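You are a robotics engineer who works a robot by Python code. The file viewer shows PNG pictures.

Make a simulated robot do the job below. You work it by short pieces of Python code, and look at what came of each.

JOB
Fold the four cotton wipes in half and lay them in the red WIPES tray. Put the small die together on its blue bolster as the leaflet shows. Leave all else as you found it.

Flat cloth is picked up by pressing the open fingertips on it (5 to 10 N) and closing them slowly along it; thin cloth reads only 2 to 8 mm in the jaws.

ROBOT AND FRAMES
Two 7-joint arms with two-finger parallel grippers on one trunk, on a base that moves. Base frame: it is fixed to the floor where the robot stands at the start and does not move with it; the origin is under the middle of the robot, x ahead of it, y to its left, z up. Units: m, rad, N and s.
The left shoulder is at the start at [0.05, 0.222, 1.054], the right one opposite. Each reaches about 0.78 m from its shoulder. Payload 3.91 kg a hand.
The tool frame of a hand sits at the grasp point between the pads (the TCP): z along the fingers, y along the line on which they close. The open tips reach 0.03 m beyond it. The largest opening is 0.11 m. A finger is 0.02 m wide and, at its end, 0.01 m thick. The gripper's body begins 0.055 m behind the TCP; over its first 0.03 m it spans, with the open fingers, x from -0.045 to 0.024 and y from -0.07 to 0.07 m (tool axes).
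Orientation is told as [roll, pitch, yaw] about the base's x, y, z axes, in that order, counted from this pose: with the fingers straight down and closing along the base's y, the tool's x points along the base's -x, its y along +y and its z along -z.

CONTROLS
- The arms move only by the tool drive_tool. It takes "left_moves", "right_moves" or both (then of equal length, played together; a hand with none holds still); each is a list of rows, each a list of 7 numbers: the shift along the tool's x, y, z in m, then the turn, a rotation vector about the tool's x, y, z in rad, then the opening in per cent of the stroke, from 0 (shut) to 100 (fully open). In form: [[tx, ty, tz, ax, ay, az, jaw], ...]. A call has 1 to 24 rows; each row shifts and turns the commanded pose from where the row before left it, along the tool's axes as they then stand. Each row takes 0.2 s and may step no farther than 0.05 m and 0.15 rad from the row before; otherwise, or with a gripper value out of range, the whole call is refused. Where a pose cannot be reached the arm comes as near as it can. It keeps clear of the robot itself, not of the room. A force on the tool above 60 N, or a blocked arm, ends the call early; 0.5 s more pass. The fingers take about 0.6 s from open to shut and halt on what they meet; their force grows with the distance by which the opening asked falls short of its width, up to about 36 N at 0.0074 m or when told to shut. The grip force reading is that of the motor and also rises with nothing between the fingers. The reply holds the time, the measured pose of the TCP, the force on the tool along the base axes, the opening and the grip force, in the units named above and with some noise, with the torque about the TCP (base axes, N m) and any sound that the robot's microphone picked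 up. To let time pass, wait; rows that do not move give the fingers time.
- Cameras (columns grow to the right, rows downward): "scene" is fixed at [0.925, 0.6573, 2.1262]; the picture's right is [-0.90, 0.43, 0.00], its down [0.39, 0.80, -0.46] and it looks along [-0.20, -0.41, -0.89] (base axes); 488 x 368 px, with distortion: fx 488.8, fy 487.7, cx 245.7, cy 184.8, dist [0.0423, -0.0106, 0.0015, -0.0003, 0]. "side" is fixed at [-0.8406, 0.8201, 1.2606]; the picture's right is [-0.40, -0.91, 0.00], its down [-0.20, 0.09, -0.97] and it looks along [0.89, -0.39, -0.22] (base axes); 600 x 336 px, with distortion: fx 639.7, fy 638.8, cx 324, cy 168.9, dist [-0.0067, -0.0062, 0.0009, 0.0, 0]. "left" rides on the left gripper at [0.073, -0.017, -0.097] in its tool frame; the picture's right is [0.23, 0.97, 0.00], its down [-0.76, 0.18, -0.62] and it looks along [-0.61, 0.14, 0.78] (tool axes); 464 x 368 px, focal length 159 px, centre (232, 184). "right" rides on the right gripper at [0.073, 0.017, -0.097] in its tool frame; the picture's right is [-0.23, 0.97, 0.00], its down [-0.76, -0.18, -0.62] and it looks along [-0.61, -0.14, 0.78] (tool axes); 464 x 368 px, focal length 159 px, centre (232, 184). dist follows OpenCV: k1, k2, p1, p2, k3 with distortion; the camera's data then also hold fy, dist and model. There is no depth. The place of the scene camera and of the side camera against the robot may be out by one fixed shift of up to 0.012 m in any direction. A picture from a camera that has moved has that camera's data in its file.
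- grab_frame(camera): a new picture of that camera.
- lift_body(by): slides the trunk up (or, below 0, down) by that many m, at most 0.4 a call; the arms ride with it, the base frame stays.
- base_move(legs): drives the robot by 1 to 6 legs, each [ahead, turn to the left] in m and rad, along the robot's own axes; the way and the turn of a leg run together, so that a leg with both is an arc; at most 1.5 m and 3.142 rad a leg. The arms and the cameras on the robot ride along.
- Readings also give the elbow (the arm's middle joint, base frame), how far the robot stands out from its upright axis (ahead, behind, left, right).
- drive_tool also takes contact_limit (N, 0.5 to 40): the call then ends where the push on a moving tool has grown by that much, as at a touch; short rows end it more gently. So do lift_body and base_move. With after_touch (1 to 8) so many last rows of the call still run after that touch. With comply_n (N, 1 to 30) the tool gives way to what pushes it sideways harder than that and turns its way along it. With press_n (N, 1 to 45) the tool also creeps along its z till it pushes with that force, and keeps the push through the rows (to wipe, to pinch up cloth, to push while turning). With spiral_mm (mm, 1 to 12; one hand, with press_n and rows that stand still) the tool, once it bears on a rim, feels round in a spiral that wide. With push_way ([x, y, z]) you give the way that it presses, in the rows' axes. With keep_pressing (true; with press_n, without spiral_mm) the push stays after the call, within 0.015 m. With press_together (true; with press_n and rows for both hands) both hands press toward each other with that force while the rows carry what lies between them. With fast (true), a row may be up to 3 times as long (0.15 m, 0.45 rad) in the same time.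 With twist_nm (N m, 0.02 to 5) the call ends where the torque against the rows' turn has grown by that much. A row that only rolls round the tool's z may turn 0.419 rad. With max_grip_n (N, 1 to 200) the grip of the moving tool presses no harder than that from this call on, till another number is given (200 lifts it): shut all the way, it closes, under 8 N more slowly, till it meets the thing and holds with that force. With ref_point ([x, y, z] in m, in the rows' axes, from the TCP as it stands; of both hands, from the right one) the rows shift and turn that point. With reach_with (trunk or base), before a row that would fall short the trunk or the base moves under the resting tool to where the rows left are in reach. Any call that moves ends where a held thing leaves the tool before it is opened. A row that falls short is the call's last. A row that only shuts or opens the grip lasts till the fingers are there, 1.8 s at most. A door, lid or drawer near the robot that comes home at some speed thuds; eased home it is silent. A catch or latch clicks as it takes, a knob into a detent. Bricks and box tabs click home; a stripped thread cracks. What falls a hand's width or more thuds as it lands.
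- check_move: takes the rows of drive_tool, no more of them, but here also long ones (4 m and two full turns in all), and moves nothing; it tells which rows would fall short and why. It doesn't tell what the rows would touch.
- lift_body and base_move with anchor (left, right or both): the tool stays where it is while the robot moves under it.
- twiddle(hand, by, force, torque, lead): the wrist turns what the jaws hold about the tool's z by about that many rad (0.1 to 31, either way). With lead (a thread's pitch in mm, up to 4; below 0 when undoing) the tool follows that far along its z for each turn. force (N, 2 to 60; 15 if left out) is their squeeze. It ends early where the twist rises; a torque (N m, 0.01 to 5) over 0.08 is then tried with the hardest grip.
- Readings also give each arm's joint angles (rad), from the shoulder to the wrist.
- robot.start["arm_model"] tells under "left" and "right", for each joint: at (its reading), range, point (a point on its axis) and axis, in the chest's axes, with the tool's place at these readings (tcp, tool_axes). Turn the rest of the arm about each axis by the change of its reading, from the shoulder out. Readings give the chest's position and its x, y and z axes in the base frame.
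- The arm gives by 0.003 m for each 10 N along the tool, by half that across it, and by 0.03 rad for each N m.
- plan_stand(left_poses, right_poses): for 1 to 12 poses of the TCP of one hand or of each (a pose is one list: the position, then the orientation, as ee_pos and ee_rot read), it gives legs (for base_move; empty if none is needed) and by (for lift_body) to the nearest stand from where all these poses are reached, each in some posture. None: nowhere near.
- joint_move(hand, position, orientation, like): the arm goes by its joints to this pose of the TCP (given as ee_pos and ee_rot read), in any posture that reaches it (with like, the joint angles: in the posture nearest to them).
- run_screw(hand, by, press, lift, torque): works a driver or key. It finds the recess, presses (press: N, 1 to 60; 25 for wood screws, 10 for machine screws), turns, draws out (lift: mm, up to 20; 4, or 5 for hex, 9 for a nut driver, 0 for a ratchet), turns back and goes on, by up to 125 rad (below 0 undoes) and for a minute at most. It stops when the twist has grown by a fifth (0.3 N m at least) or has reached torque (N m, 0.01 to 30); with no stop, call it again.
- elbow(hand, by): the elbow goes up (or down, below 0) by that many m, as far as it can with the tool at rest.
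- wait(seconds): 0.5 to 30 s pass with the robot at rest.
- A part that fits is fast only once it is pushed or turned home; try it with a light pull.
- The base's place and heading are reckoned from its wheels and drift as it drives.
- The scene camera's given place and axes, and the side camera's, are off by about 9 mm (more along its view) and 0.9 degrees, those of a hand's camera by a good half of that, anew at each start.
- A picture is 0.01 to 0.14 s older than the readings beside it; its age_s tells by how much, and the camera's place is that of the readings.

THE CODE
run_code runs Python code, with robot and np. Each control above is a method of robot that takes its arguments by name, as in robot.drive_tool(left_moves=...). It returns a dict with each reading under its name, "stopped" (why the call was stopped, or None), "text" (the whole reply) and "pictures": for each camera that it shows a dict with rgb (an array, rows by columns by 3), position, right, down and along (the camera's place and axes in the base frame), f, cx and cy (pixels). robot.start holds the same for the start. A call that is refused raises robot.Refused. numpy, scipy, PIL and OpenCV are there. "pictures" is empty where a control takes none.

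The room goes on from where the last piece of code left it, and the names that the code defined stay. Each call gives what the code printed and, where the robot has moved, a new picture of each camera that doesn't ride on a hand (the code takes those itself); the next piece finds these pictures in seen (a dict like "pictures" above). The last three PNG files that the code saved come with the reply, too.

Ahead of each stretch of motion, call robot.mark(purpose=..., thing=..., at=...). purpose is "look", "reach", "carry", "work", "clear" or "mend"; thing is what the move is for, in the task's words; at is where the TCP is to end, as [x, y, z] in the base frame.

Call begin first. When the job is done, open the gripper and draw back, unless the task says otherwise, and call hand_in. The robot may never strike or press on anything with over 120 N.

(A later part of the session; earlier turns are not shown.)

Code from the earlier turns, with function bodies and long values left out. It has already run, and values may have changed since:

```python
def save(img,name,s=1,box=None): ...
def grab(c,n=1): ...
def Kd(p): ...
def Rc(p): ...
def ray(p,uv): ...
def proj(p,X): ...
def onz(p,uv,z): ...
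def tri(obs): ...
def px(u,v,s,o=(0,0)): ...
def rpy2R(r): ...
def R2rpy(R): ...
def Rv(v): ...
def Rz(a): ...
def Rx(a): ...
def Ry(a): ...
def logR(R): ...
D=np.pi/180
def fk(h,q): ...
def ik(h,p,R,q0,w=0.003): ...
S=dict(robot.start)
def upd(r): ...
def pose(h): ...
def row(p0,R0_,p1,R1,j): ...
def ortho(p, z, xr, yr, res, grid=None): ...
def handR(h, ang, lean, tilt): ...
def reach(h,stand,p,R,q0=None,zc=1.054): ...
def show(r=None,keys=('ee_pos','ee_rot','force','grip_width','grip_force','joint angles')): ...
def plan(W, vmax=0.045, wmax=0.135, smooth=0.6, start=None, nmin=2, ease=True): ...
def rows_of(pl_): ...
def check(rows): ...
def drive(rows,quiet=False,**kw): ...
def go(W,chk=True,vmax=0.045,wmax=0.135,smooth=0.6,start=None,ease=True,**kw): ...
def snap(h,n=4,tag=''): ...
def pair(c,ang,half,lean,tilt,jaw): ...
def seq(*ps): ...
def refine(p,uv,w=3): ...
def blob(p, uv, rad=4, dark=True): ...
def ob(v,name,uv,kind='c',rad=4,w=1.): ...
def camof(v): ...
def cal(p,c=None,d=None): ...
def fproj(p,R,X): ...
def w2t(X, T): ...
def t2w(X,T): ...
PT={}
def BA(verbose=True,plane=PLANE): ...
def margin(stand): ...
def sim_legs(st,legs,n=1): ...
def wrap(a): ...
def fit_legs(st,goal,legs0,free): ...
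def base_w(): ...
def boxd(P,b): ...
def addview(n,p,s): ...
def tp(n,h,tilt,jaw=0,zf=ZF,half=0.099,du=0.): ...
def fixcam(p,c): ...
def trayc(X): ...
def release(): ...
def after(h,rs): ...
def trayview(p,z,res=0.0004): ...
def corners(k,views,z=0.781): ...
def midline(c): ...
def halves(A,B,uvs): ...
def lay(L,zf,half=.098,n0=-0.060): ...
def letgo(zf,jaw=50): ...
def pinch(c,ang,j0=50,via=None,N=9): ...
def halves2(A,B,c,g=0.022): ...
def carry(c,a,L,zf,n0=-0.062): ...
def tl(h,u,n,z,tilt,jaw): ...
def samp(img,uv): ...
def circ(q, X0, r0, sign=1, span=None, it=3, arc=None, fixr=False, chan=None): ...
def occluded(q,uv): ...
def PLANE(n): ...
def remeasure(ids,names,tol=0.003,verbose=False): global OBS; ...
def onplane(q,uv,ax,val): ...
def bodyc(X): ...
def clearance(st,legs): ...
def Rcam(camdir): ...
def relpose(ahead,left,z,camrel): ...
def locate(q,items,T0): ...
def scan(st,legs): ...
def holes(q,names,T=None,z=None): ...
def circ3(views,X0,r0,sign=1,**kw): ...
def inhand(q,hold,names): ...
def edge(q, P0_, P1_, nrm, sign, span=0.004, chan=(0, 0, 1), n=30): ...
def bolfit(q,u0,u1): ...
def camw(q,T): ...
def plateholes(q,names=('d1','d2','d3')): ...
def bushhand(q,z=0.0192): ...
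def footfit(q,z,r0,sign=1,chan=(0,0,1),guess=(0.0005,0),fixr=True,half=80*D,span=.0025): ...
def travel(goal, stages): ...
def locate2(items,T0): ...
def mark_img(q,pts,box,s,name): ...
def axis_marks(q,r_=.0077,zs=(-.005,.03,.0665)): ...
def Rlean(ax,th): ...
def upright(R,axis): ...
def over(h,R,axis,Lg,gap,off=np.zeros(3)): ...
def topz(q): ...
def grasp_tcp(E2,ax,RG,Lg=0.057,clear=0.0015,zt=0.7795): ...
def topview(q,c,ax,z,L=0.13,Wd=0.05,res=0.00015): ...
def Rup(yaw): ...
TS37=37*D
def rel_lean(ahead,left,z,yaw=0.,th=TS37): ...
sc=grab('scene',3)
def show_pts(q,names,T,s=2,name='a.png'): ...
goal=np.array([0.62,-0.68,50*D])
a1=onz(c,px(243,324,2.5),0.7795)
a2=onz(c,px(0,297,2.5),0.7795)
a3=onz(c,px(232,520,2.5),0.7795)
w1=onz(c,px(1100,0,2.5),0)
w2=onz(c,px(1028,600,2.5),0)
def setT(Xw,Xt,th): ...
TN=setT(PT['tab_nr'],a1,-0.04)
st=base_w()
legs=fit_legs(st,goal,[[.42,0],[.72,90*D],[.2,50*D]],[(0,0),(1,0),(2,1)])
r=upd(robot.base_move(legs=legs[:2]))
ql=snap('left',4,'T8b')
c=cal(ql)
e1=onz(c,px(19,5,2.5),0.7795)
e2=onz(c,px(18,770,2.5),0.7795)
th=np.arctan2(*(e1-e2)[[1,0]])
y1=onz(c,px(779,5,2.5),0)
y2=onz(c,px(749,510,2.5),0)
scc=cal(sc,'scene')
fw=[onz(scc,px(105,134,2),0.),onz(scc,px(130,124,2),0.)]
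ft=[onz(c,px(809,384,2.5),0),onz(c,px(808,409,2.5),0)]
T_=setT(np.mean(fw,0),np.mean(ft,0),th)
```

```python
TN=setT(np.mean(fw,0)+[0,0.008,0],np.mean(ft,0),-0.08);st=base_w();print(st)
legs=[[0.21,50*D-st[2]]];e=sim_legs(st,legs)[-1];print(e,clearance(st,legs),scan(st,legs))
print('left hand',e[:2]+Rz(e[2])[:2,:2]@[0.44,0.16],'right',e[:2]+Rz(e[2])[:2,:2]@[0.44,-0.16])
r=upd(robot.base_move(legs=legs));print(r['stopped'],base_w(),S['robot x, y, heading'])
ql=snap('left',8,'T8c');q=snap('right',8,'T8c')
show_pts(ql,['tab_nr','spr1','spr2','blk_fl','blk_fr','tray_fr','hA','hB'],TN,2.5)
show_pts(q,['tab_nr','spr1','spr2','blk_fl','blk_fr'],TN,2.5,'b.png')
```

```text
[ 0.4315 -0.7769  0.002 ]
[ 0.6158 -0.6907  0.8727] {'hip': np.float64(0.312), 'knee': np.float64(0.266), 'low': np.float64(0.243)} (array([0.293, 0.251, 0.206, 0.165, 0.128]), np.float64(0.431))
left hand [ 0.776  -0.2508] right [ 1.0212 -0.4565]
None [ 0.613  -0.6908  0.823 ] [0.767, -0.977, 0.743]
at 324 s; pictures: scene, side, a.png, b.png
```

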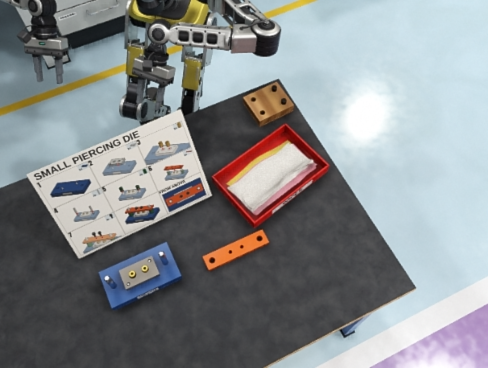

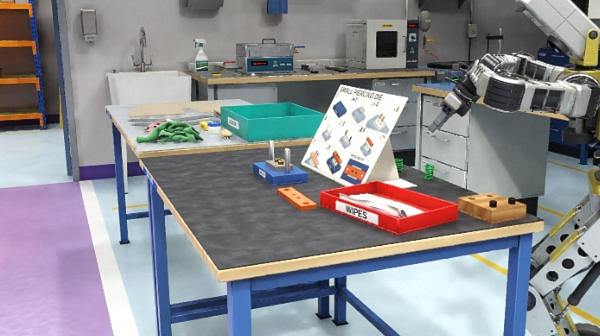

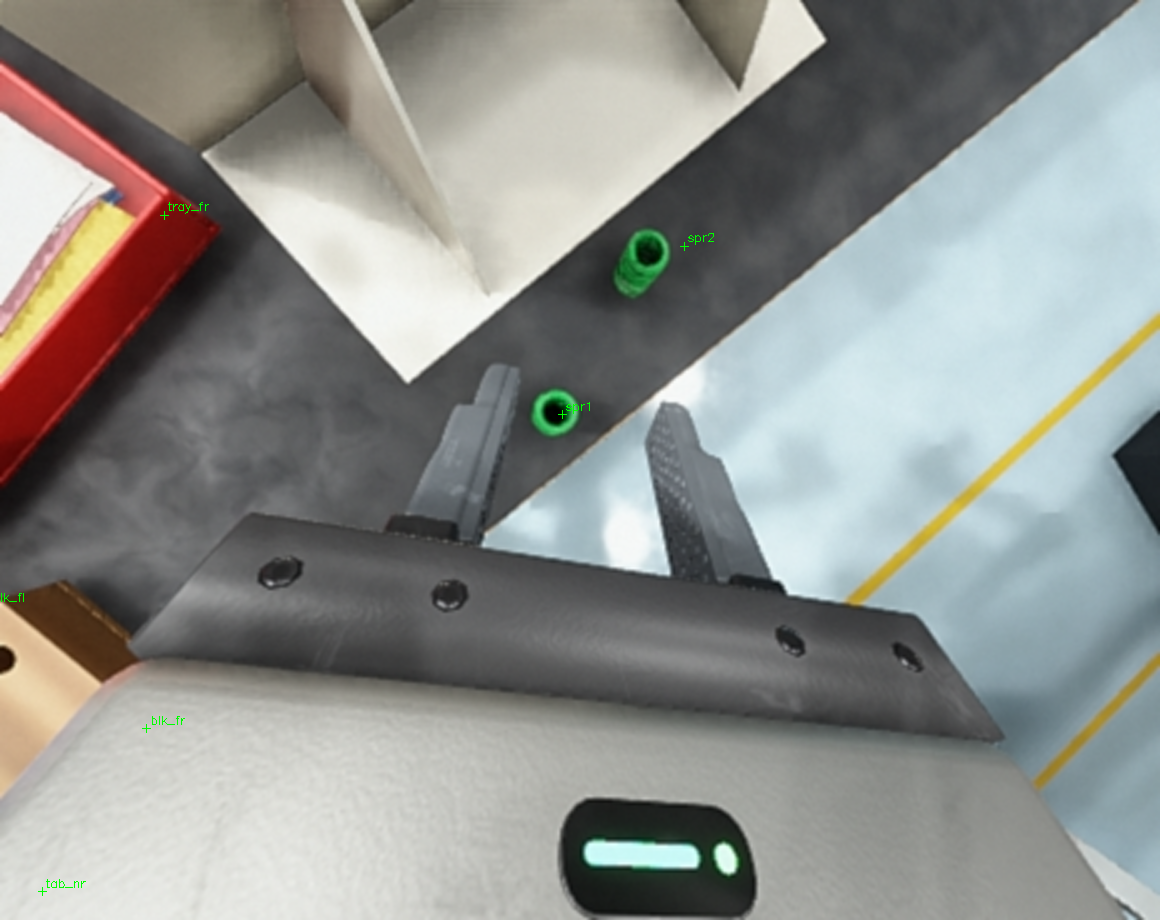

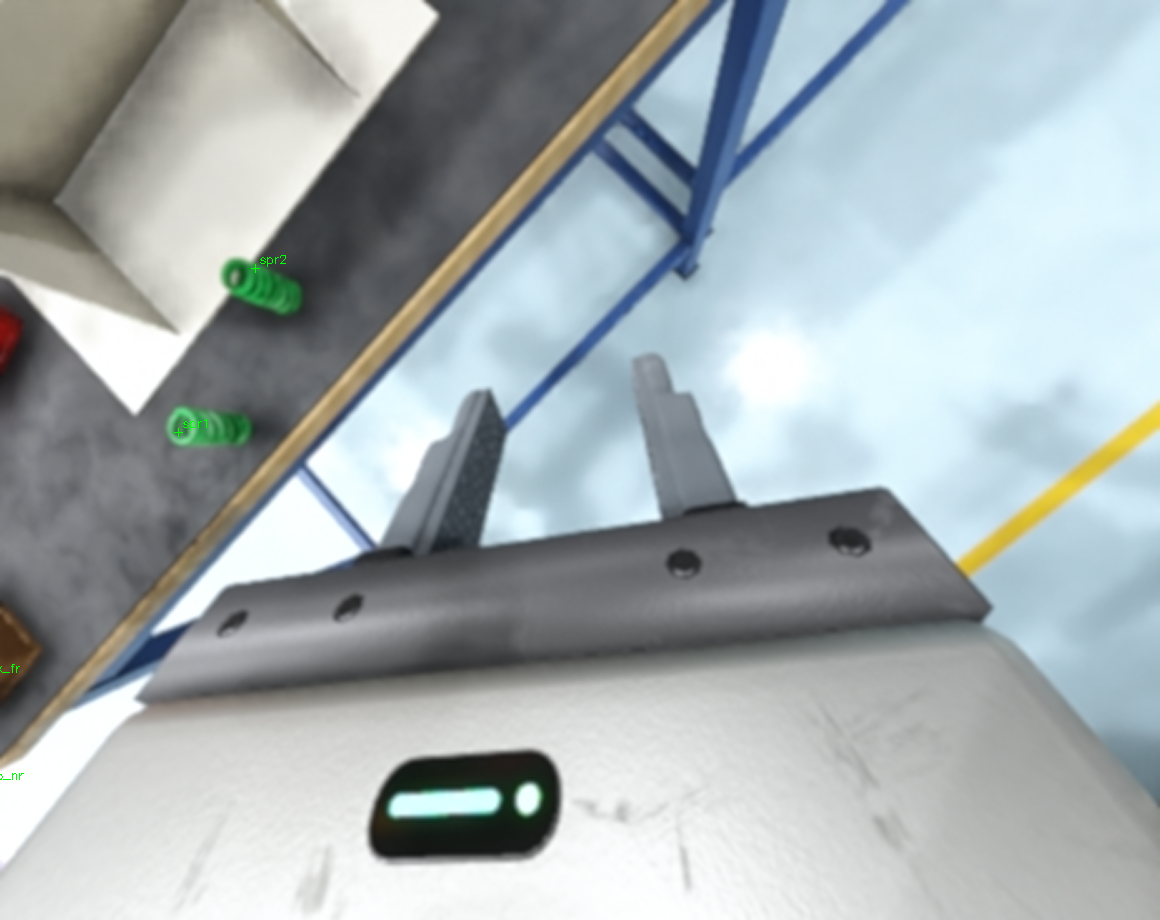

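```python
ql=snap('left',20,'T8c');q=snap('right',20,'T8c')
save(ql['rgb'],'a.png',10,(200,80,290,185));save(q['rgb'],'b.png',10,(55,90,135,190))
sd=grab('side',20);save(sd['rgb'],'c.png',14,(385,148,445,192))
```

```text
at 324 s; pictures: a.png, b.png, c.png
```

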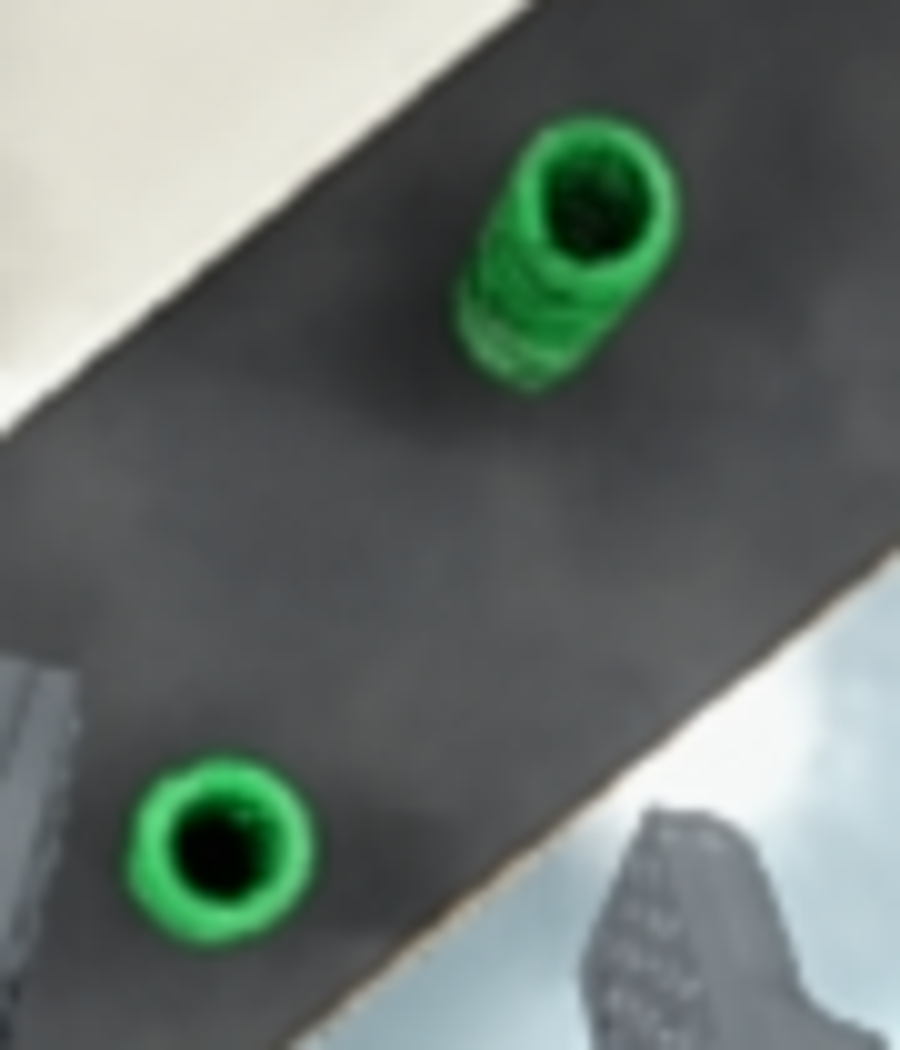

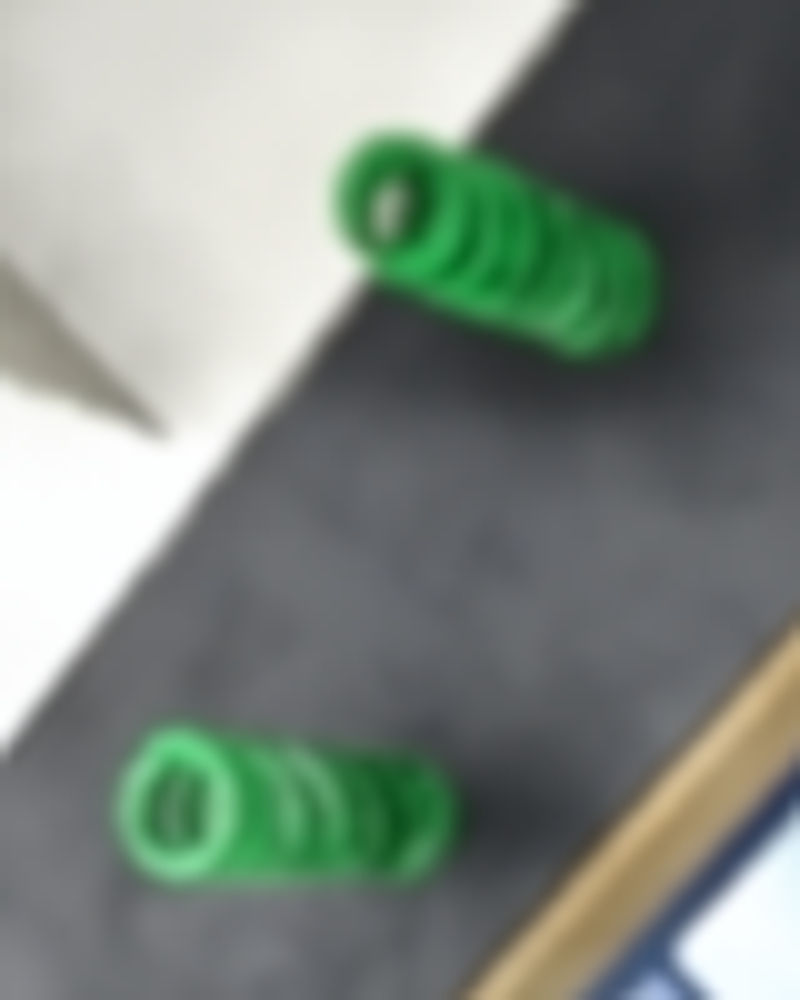

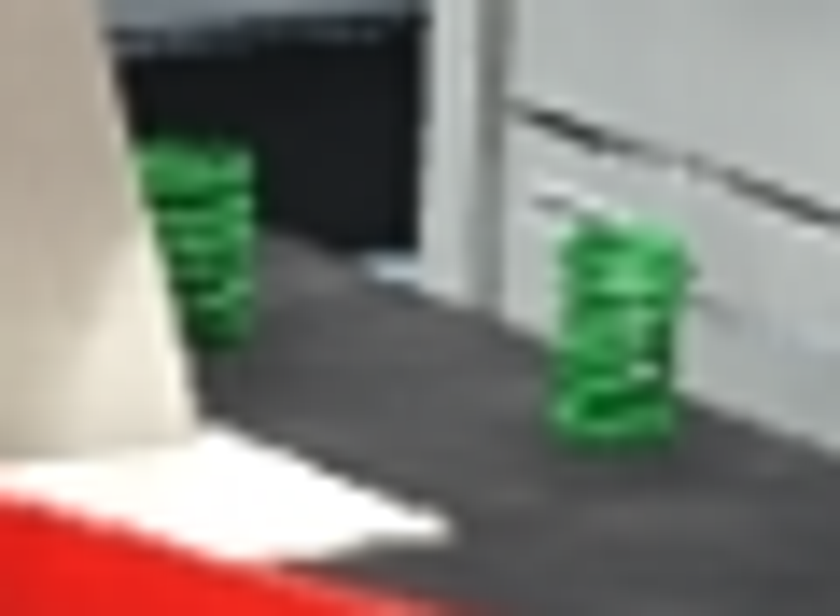

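```python
oL=(200,80);oR=(55,90);SP={}
for n,a_,b_ in [('s1',(225,843),(178,805)),('s2',(597,193),(395,203))]:
    X,e=tri([(cal(ql),px(*a_,10,oL)),(cal(q),px(*b_,10,oR))]);print(n,X.round(4),e)
    for z in (X[2],):
        X0=onz(cal(ql),px(*a_,10,oL),z)
        co=circ(cal(ql),X0,0.0135,sign=-1,span=0.003,chan=[-.5,1,-.5],arc=None if n=='s1' else (-1.6,2.0));ci=circ(cal(ql),X0,0.009,sign=1,span=0.003,chan=[0,1,0])
        print('  outer',co,'inner',ci)
    SP[n]=X0
print('s2 foot',onz(cal(ql),px(527,322,10,oL),0.7815),'s1 foot R',onz(cal(q),px(408,818,10,oR),0.7815))
c=cal(ql)
for n,uv,z in [('foot corner',(408,383),.781),('foot corner2',(826,41),.781),('rib1',(490,295),.781),('rib2',(740,90),.781),('rib1 root',(308,80),.781),('edge',(490,528),.7795),('edge2',(1140,2),.7795)]:
    X=onz(c,px(*uv,2.5),z);print(n,X.round(4),t2w(X,TN).round(4))
print({k:t2w(v,TN) for k,v in SP.items()})
```

```text
s1 [ 1.0058 -0.5499  0.8229] [array([ 0.1, -0.7]), array([0.1, 0.6])]
  outer (array([ 1.0034, -0.5512,  0.8229]), np.float64(0.014477276601194649), 0.00036737885610259834) inner (array([ 1.0047, -0.5511,  0.8229]), np.float64(0.008627424751183438), 0.0003025782056700708)
s2 [ 1.1232 -0.5174  0.8229] [array([ 0. , -0.1]), array([0. , 0.1])]
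  outer (array([ 1.1212, -0.5188,  0.8229]), np.float64(0.01392585379312727), 0.00033774102838975834) inner (array([ 1.1221, -0.5187,  0.8229]), np.float64(0.009541868755248865), 0.0003434960798916432)
s2 foot [ 1.1197 -0.5201  0.7815] s1 foot R [ 1.0081 -0.552   0.7815]
foot corner [ 0.9472 -0.4636  0.781 ] [ 0.7515 -0.1646  0.781 ]
foot corner2 [ 1.3676 -0.4915  0.781 ] [ 1.1729 -0.1588  0.781 ]
rib1 [ 1.0335 -0.4581  0.781 ] [ 0.8372 -0.1522  0.781 ]
rib2 [ 1.2846 -0.4737  0.781 ] [ 1.0887 -0.1478  0.781 ]
rib1 root [ 1.0443 -0.2789  0.781 ] [0.8336 0.0272 0.781 ]
edge [ 0.9128 -0.5785  0.7795] [ 0.7265 -0.2819  0.7795]
edge2 [ 1.6392 -0.6531  0.7795] [ 1.4565 -0.2982  0.7795]
{'s1': array([ 0.8161, -0.2468,  0.8229]), 's2': array([ 0.9313, -0.2043,  0.8229])}
at 324 s; pictures: none, as the robot has not moved
```

```python
SP={'left':np.array([1.0045,-0.551,0.824]),'right':np.array([1.1215,-0.5188,0.824])}
axs={'left':42*D+TN[2],'right':88*D+TN[2]}
G={}
for h in SP:
    a=np.array([np.cos(axs[h]),np.sin(axs[h]),0]);G[h]=(np.r_[(SP[h]-0.010*a)[:2],0.828],Rlean(a,TS37),a)
pl,Rl=pose('left');pr,Rr=pose('right')
W={'left':[(G['left'][0]+[0,0,0.06]-0.012*G['left'][2],G['left'][1],45.),(G['left'][0]+[0,0,0.025]-0.003*G['left'][2],G['left'][1],45.),(G['left'][0],G['left'][1],42.)],
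   'right':[(G['right'][0]+[0,0,0.06]-0.035*G['right'][2],G['right'][1],45.),(G['right'][0]+[0,0,0.025]-0.006*G['right'][2],G['right'][1],45.),(G['right'][0],G['right'][1],42.)]}
print(check(rows_of(plan(W,vmax=0.035))))
robot.mark(purpose='reach',thing='the two green springs',at=G['left'][0].tolist())
r=go(W,vmax=0.035,quiet=True)
for h in SP: print(h,pose(h)[0],G[h][0],S[h+'_force'])
ql=snap('left',12,'spr_open');q=snap('right',12,'spr_open')
a=mark_img(ql,[(SP['left'],0.0138,(255,255,0)),(SP['left'],0.009,(255,255,0))],(160,100,310,230),5,None)
b=mark_img(q,[(SP['right'],0.0138,(255,255,0)),(SP['right'],0.009,(255,255,0))],(160,100,310,230),5,None)
save(np.hstack([a,b]),'a.png')
```

```text
every row is in reach
left [ 0.9964 -0.5571  0.8273] [ 0.9966 -0.5571  0.828 ] [0.1, 0.4, -3.1]
right [ 1.1202 -0.5284  0.8281] [ 1.1204 -0.5287  0.828 ] [1.6, -0.7, 0.2]
at 327 s; pictures: scene, side, a.png
```

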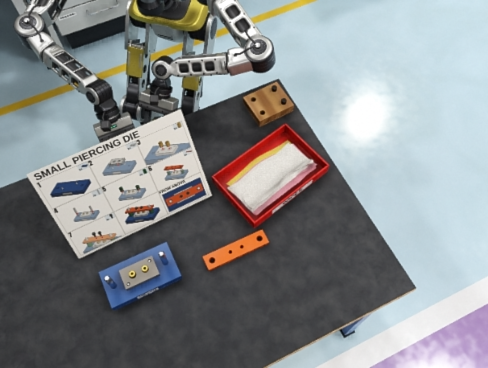

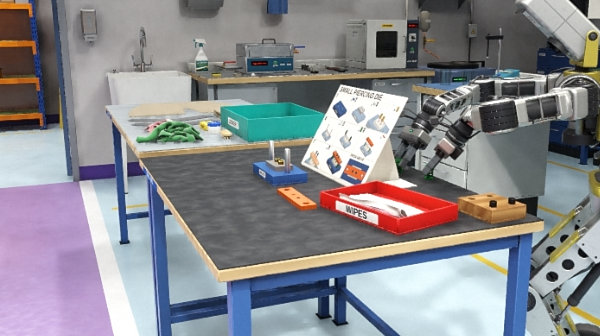

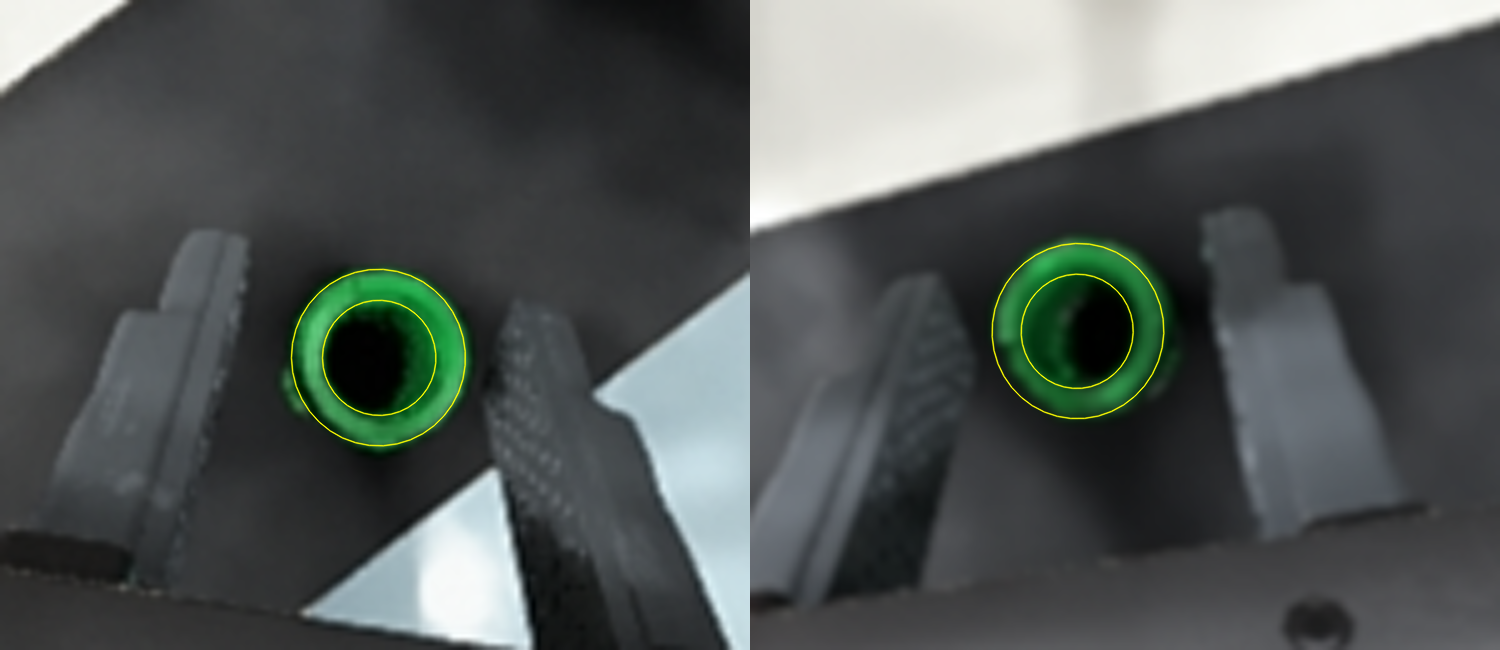

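```python
r=drive({h:[[0,0,0,0,0,0,0.]]*2 for h in SP},max_grip_n=25,quiet=True)
for h in SP: print(h,pose(h)[0],S[h+'_force'],S[h+'_grip_width'],S[h+'_grip_force'])
ql=snap('left',12,'spr_shut');q=snap('right',12,'spr_shut')
a=mark_img(ql,[(SP['left'],0.0138,(255,255,0)),(SP['left'],0.009,(255,255,0))],(160,100,310,230),5,None)
b=mark_img(q,[(SP['right'],0.0138,(255,255,0)),(SP['right'],0.009,(255,255,0))],(160,100,310,230),5,None)
save(np.hstack([a,b]),'a.png')
```

```text
left [ 0.9964 -0.557   0.828 ] [0.2, 0.0, -3.6] 0.0266 23.5
right [ 1.1205 -0.5285  0.8284] [1.9, -0.6, 0.0] 0.0269 24.2
at 328 s; pictures: scene, side, a.png
```

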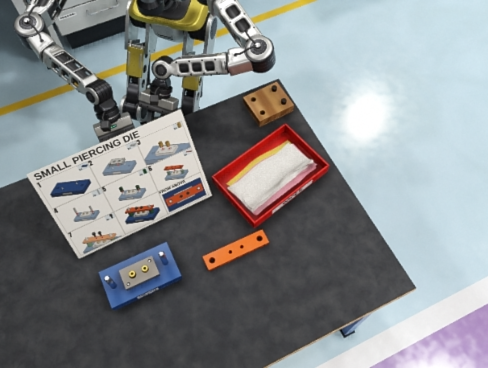

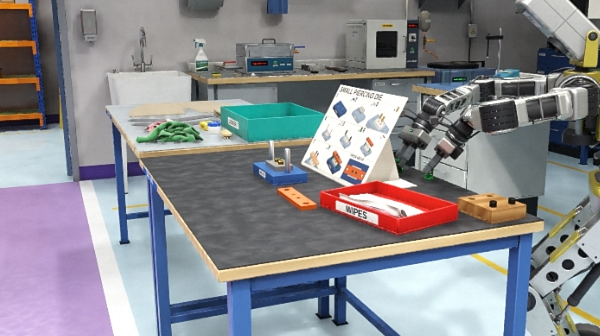

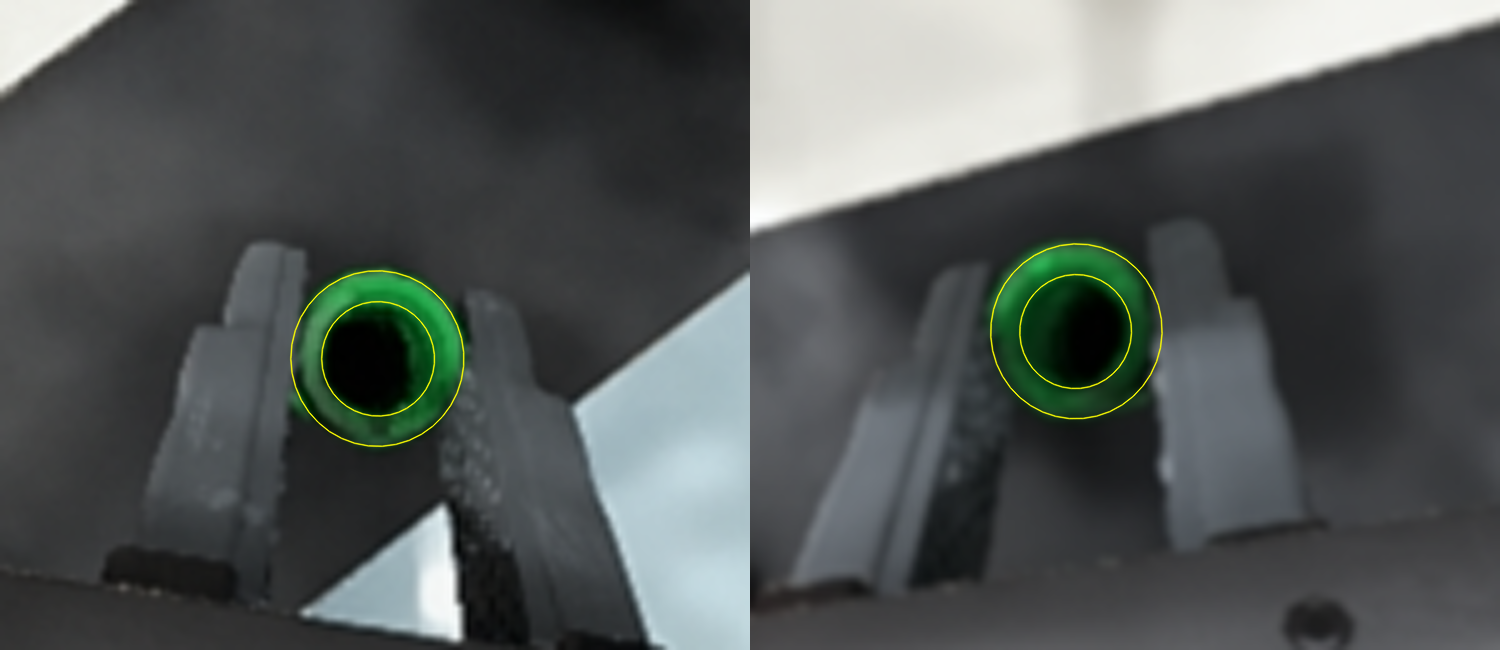

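```python
HS={}
for h in SP:
    p,R=pose(h);HS[h]=dict(foot=R.T@(np.r_[SP[h][:2],0.7795]-p),axis=R.T@np.array([0,0,-1.]));HS[h]['foot'][1]=0
print(HS)
pRt,RRt=rel_lean(0.44,-0.16,0.97,8*D);pLt,RLt=rel_lean(0.44,0.16,0.97,-8*D)
W={'left':[(pose('left')[0]+[0,0,0.04],pose('left')[1],0.),(pLt,RLt,0.)],'right':[(pose('right')[0]+[0,-0.008,0.04],pose('right')[1],0.),(pRt,RRt,0.)]}
robot.mark(purpose='carry',thing='the two springs to the pillars',at=w2t([1.093,0.183,0.858],TN).tolist())
r=go(W,vmax=0.04,quiet=True)
for h in SP: print(h,S[h+'_grip_width'],S[h+'_grip_force'],S[h+'_elbow'])
print(S['stands out'])
def upper_pts():
    b=S['robot x, y, heading'];B=Rz(b[2]);o=np.array([b[0],b[1],0]);P=[]
    for h in ('left','right'):
        p,R=pose(h);e=np.array(S[h+'_elbow']);w=p-R[:,2]*0.2
        for X in [p,w,e,(w+e)/2]: P.append((B.T@(X-o))[:2])
    return np.array(P)
def upclear(st,legs):
    U=upper_pts();a=b_=9
    for x,y,t in sim_legs(st,legs,20):
        P=U@Rz(t)[:2,:2].T+[x,y];a=min(a,boxd(P,(0.74,1.17,-0.125,0.04)).min());b_=min(b_,P[:,1].min()+1.38)
    return dict(leaflet=round(a-0.07,3),bench=round(b_-0.07,3))
TN=setT(np.array([0.7515,-0.158,0]),np.array([0.9472,-0.4636,0]),-0.10);st=base_w();print(st)
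l0=[[-.22,75*D],[.22,35*D],[.72,-67*D],[.55,0]]
legs=fit_legs(st,np.array([-0.07,0.2,90*D]),l0,[(2,0),(2,1),(3,0)]);print(np.round(legs,3),clearance(st,legs),scan(st,legs),upclear(st,legs));print(sim_legs(st,legs))
```

```text
{'left': {'foot': array([-0.0211,  0.    ,  0.0448]), 'axis': array([-0.602 ,  0.0016,  0.7985])}, 'right': {'foot': array([-0.0216,  0.    ,  0.045 ]), 'axis': array([-0.6004,  0.0024,  0.7997])}}
left 0.0262 23.9 [0.638, -0.487, 1.089]
right 0.0269 24.2 [1.251, -1.146, 1.097]
[0.47, 0.29, 0.51, 0.51]
[ 0.6236 -0.6867  0.843 ]
[[-0.22   1.309]
 [ 0.22   0.611]
 [ 0.966 -1.192]
 [ 0.201  0.   ]] {'hip': np.float64(0.145), 'knee': np.float64(0.149), 'low': np.float64(0.122)} (array([0.124, 0.194, 0.296, 0.322, 0.334, 0.284, 0.246, 0.218, 0.208, 0.157, 0.119, 0.153, 0.2  , 0.205, 0.205, 0.205, 0.205]), np.float64(0.339)) {'leaflet': np.float64(0.055), 'bench': np.float64(0.227)}
[[ 0.6236 -0.6867  0.843 ]
 [ 0.6087 -0.8908  2.152 ]
 [ 0.4408 -0.7539  2.7629]
 [-0.07   -0.0009  1.5708]
 [-0.07    0.2     1.5708]]
at 331 s; pictures: scene, side
```

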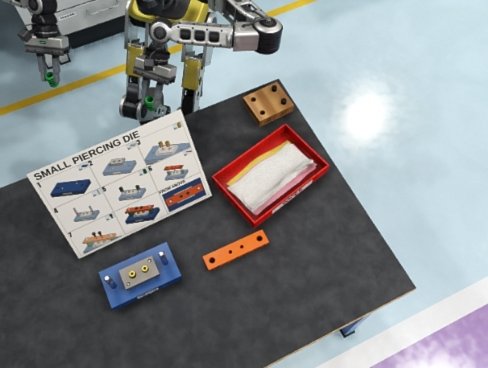

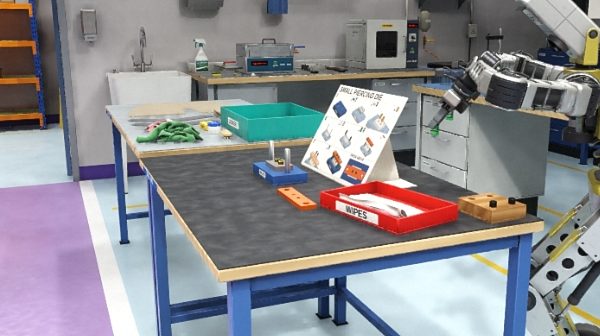

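```python
l0=[[-.22,75*D],[.24,45*D],[.9,-78*D],[.25,0]]
legs=fit_legs(st,np.array([-0.08,0.1,90*D]),l0,[(2,0),(2,1),(3,0)]);print(np.round(legs,3),clearance(st,legs),scan(st,legs)[0].min(),upclear(st,legs))
r=upd(robot.base_move(legs=legs));print(r['stopped'],base_w(),S['robot x, y, heading'],{k:v for k,v in r.items() if 'sound' in k or 'hear' in k})
for h in SP: print(h,S[h+'_grip_width'],S[h+'_grip_force'])
ql=snap('left',4,'T9a');q=snap('right',4,'T9a')
show_pts(q,['tab_nl','tray_nl'],TN,2.5)
```

```text
[[-0.22   1.309]
 [ 0.24   0.785]
 [ 0.849 -1.367]
 [ 0.251  0.   ]] {'hip': np.float64(0.208), 'knee': np.float64(0.209), 'low': np.float64(0.182)} 0.124 {'leaflet': np.float64(0.055), 'bench': np.float64(0.16)}
None [-0.039   0.1163  1.563 ] [0.188, -0.1117, 1.463] {}
left 0.0262 24.2
right 0.0269 23.6
at 342 s; pictures: scene, side, a.png
```

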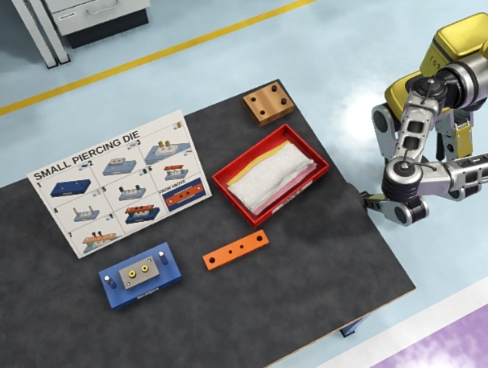

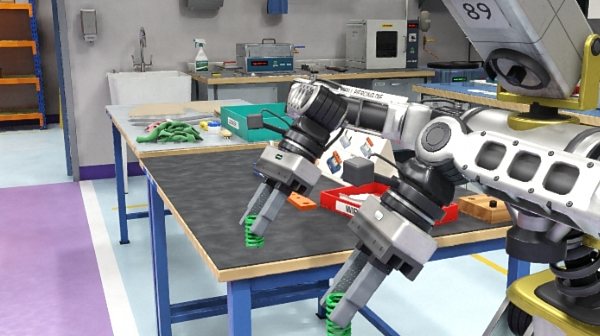

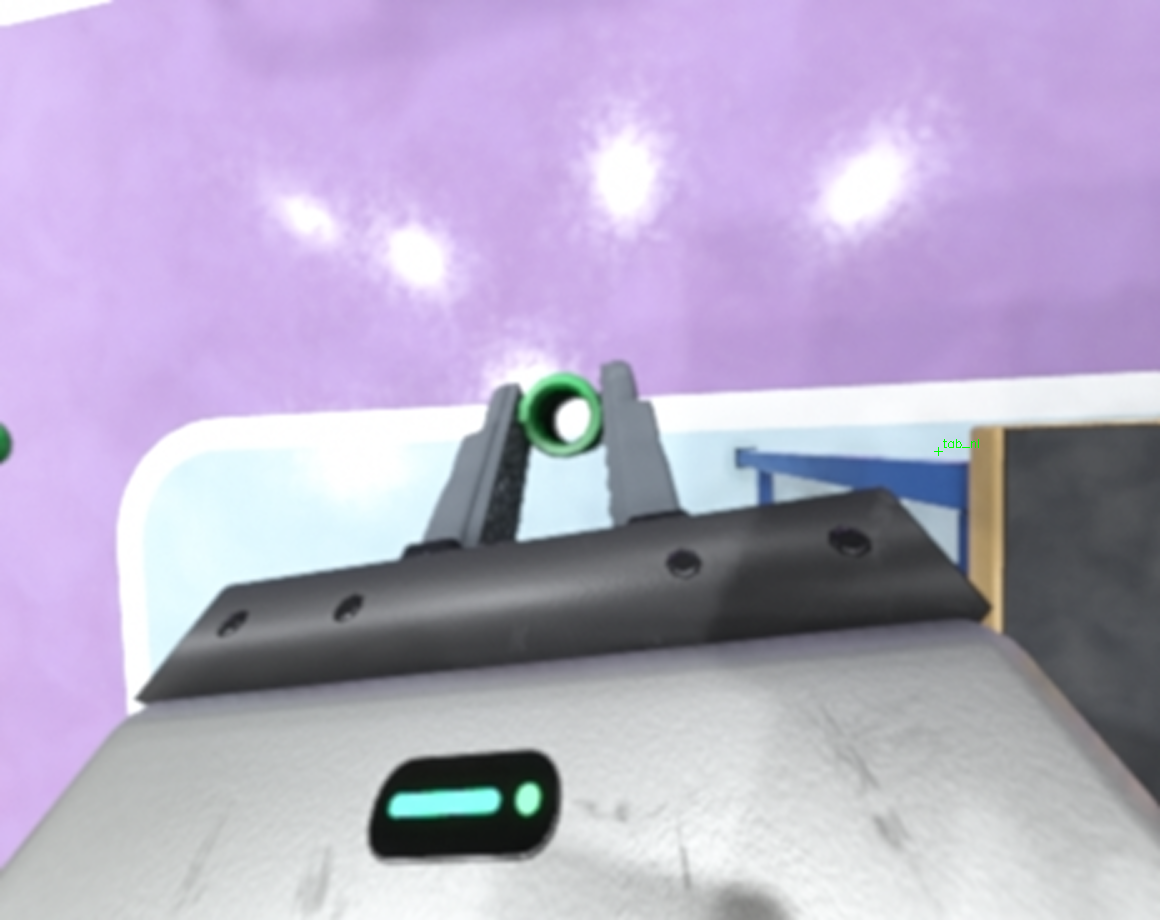

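```python
c=cal(q)
k=onz(c,px(1003,430,2.5),0.7795);w1=onz(c,px(240,447,2.5),0);w2=onz(c,px(1155,396,2.5),0);e2=onz(c,px(1002,630,2.5),0.7795)
th=np.arctan2(*(w2-w1)[[1,0]]);print(th,np.arctan2(*(k-e2)[[1,0]])-np.pi/2)
TN=setT(PT['tab_nl'],k,th);st=base_w();print(TN,st)
goal=np.array([1.0,0.71,-90*D])
legs=fit_legs(st,goal,[[.35,0],[.72,-90*D],[.39,0],[.40,-90*D]],[(0,0),(1,1),(2,0)]);print(np.round(legs,3),clearance(st,legs),scan(st,legs)[0].min(),upclear(st,legs));print(sim_legs(st,legs))
```

```text
-0.09675994962248989 -0.11460040850358832
[ 0.2736 -0.3022 -0.0968] [-0.0805  0.105   1.5598]
[[ 0.403  0.   ]
 [ 0.72  -1.56 ]
 [ 0.36   0.   ]
 [ 0.4   -1.571]] {'hip': np.float64(0.2), 'knee': np.float64(0.229), 'low': np.float64(0.204)} 0.2 {'leaflet': np.float64(0.161), 'bench': np.float64(1.581)}
[[-0.0805  0.105   1.5598]
 [-0.0761  0.5081  1.5598]
 [ 0.3855  0.9646  0.    ]
 [ 0.7454  0.9646  0.    ]
 [ 1.      0.71   -1.5708]]
at 342 s; pictures: none, as the robot has not moved
```

```python
r=upd(robot.base_move(legs=legs[:2]));print(r['stopped'],base_w())
st=base_w();legs=fit_legs(st,goal,[[.36,0],[.40,-90*D]],[(0,0),(1,0),(1,1)]);print(np.round(legs,3),clearance(st,legs),scan(st,legs)[0].min(),upclear(st,legs))
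r=upd(robot.base_move(legs=legs));print(r['stopped'],base_w(),S['robot x, y, heading'])
for h in SP: print(h,S[h+'_grip_width'],S[h+'_grip_force'])
ql=snap('left',12,'T9b');q=snap('right',12,'T9b')
names=['topA','topB','bol_fl','bol_fr','bol_nl','bol_nr','o1','o4']
show_pts(ql,names,TN,2.5);show_pts(q,names,TN,2.5,'b.png')
```

```text
None [0.3794 0.9512 0.0338]
[[ 0.359  0.   ]
 [ 0.407 -1.605]] {'hip': np.float64(0.2), 'knee': np.float64(0.234), 'low': np.float64(0.203)} 0.204 {'leaflet': np.float64(0.157), 'bench': np.float64(1.577)}
stopped in leg 2: the held thing left the tool; the commanded pose is now the measured one [ 0.9245  0.8815 -0.7962] [1.2634, 0.564, -0.893]
left 0.0262 23.8
right 0.0 0.1
at 354 s; pictures: scene, side, a.png, b.png
```

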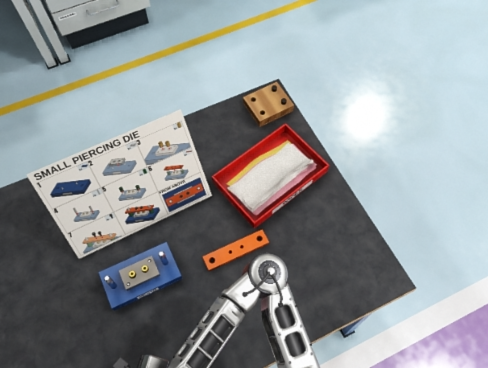

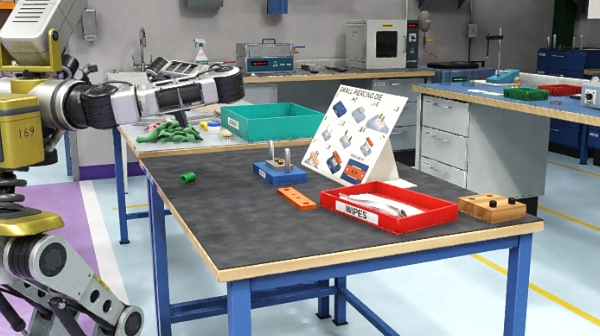

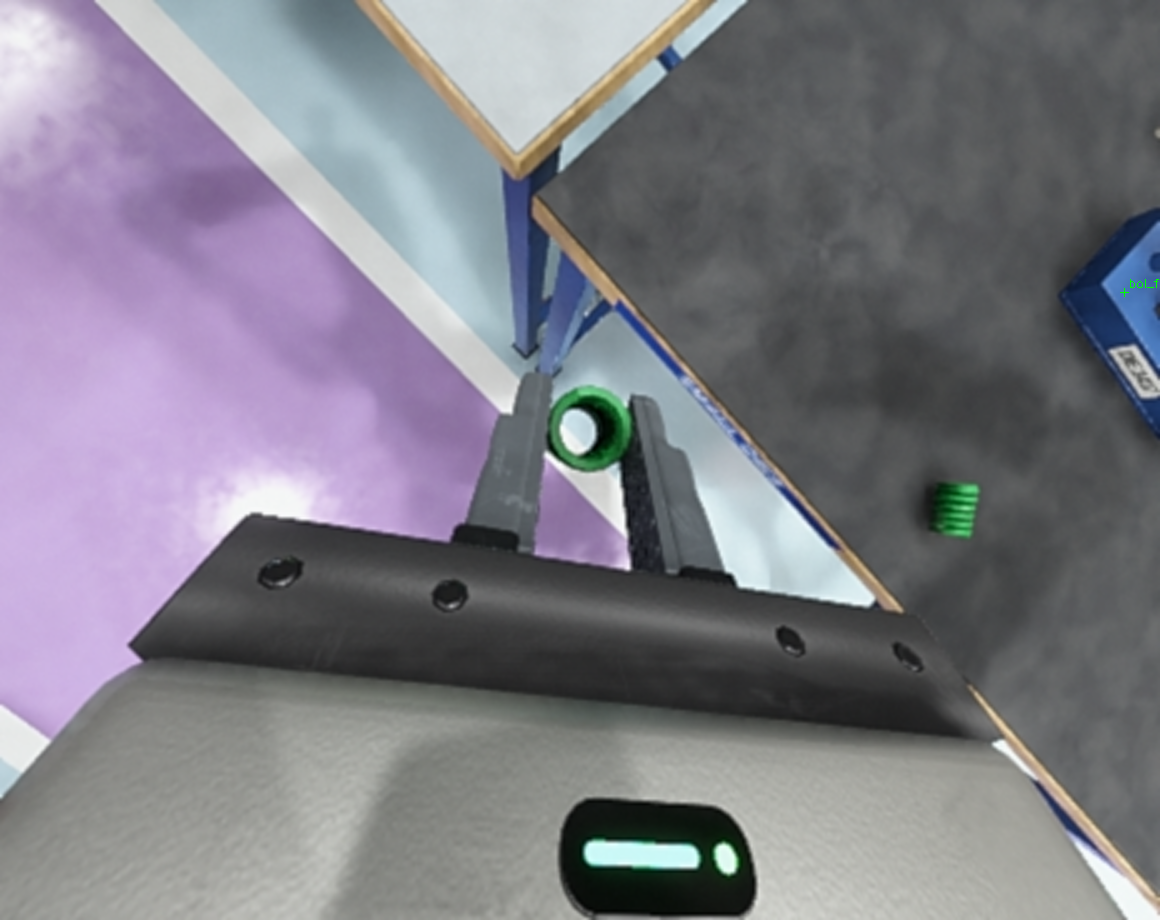

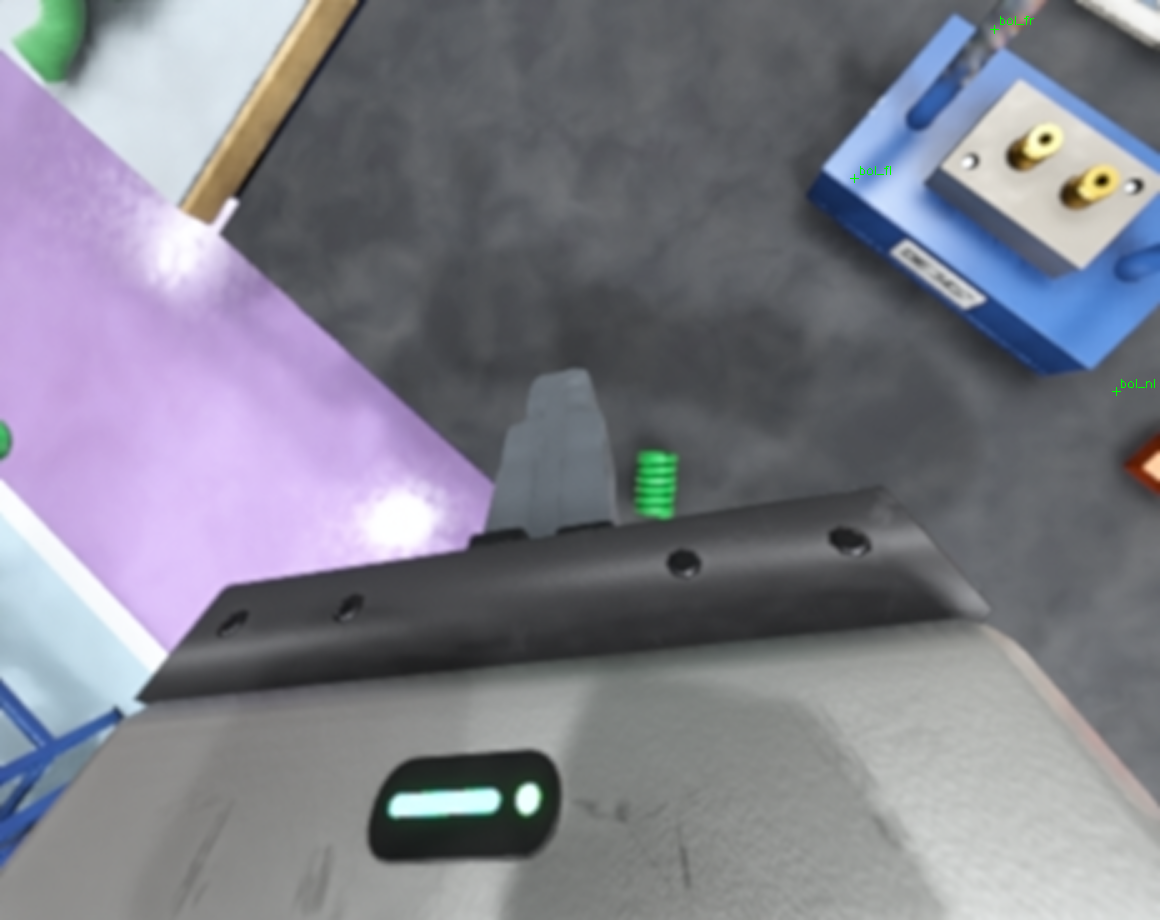

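```python
print(r['text'])
q=snap('right',20,'spr_drop');ql=snap('left',20,'spr_drop')
save(q['rgb'],'a.png',12,(240,170,290,220));save(ql['rgb'],'b.png',12,(358,180,408,230))
sd=grab('side',20);save(sd['rgb'],'c.png',14,(165,160,215,195))
```

```text
clock: 354.1
left_ee_pos: [1.6692, 0.3234, 0.9698]
left_ee_rot: [0.002, 0.646, 2.11]
left_force: [0.0, -0.5, -4.6]
left_wrist_torque: [-0.07, -0.31, -0.15]
left_grip_width: 0.0262
left_grip_force: 23.8
left_joint angles: [1.745, 0.946, -1.501, 2.25, -1.955, 1.419, 1.192]
left_elbow: [1.765, 0.663, 1.0891]
right_ee_pos: [1.4184, 0.124, 0.969]
right_ee_rot: [-0.002, 0.644, 2.393]
right_force: [0.5, -0.1, 0.4]
right_wrist_torque: [-0.16, 0.06, -0.1]
right_grip_width: 0.0
right_grip_force: 0.1
right_joint angles: [1.801, 0.927, -1.564, 2.255, -1.944, 1.395, 1.229]
right_elbow: [1.067, 0.095, 1.099]
trunk travel left (down, up): [-0.296, 0.186]
robot x, y, heading: [1.2634, 0.564, -0.893]
stands out: [0.47, 0.29, 0.51, 0.51]
chest position: [1.2647, 0.5634, 1.0544]
chest axes: [[0.6291, -0.7773, -0.0001], [0.7773, 0.6291, 0.0], [0.0, 0.0, 1.0]]
heard: thud
stops so far: 1
stopped in leg 2: the held thing left the tool; the commanded pose is now the measured one
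at 354 s; pictures: a.png, b.png, c.png
```

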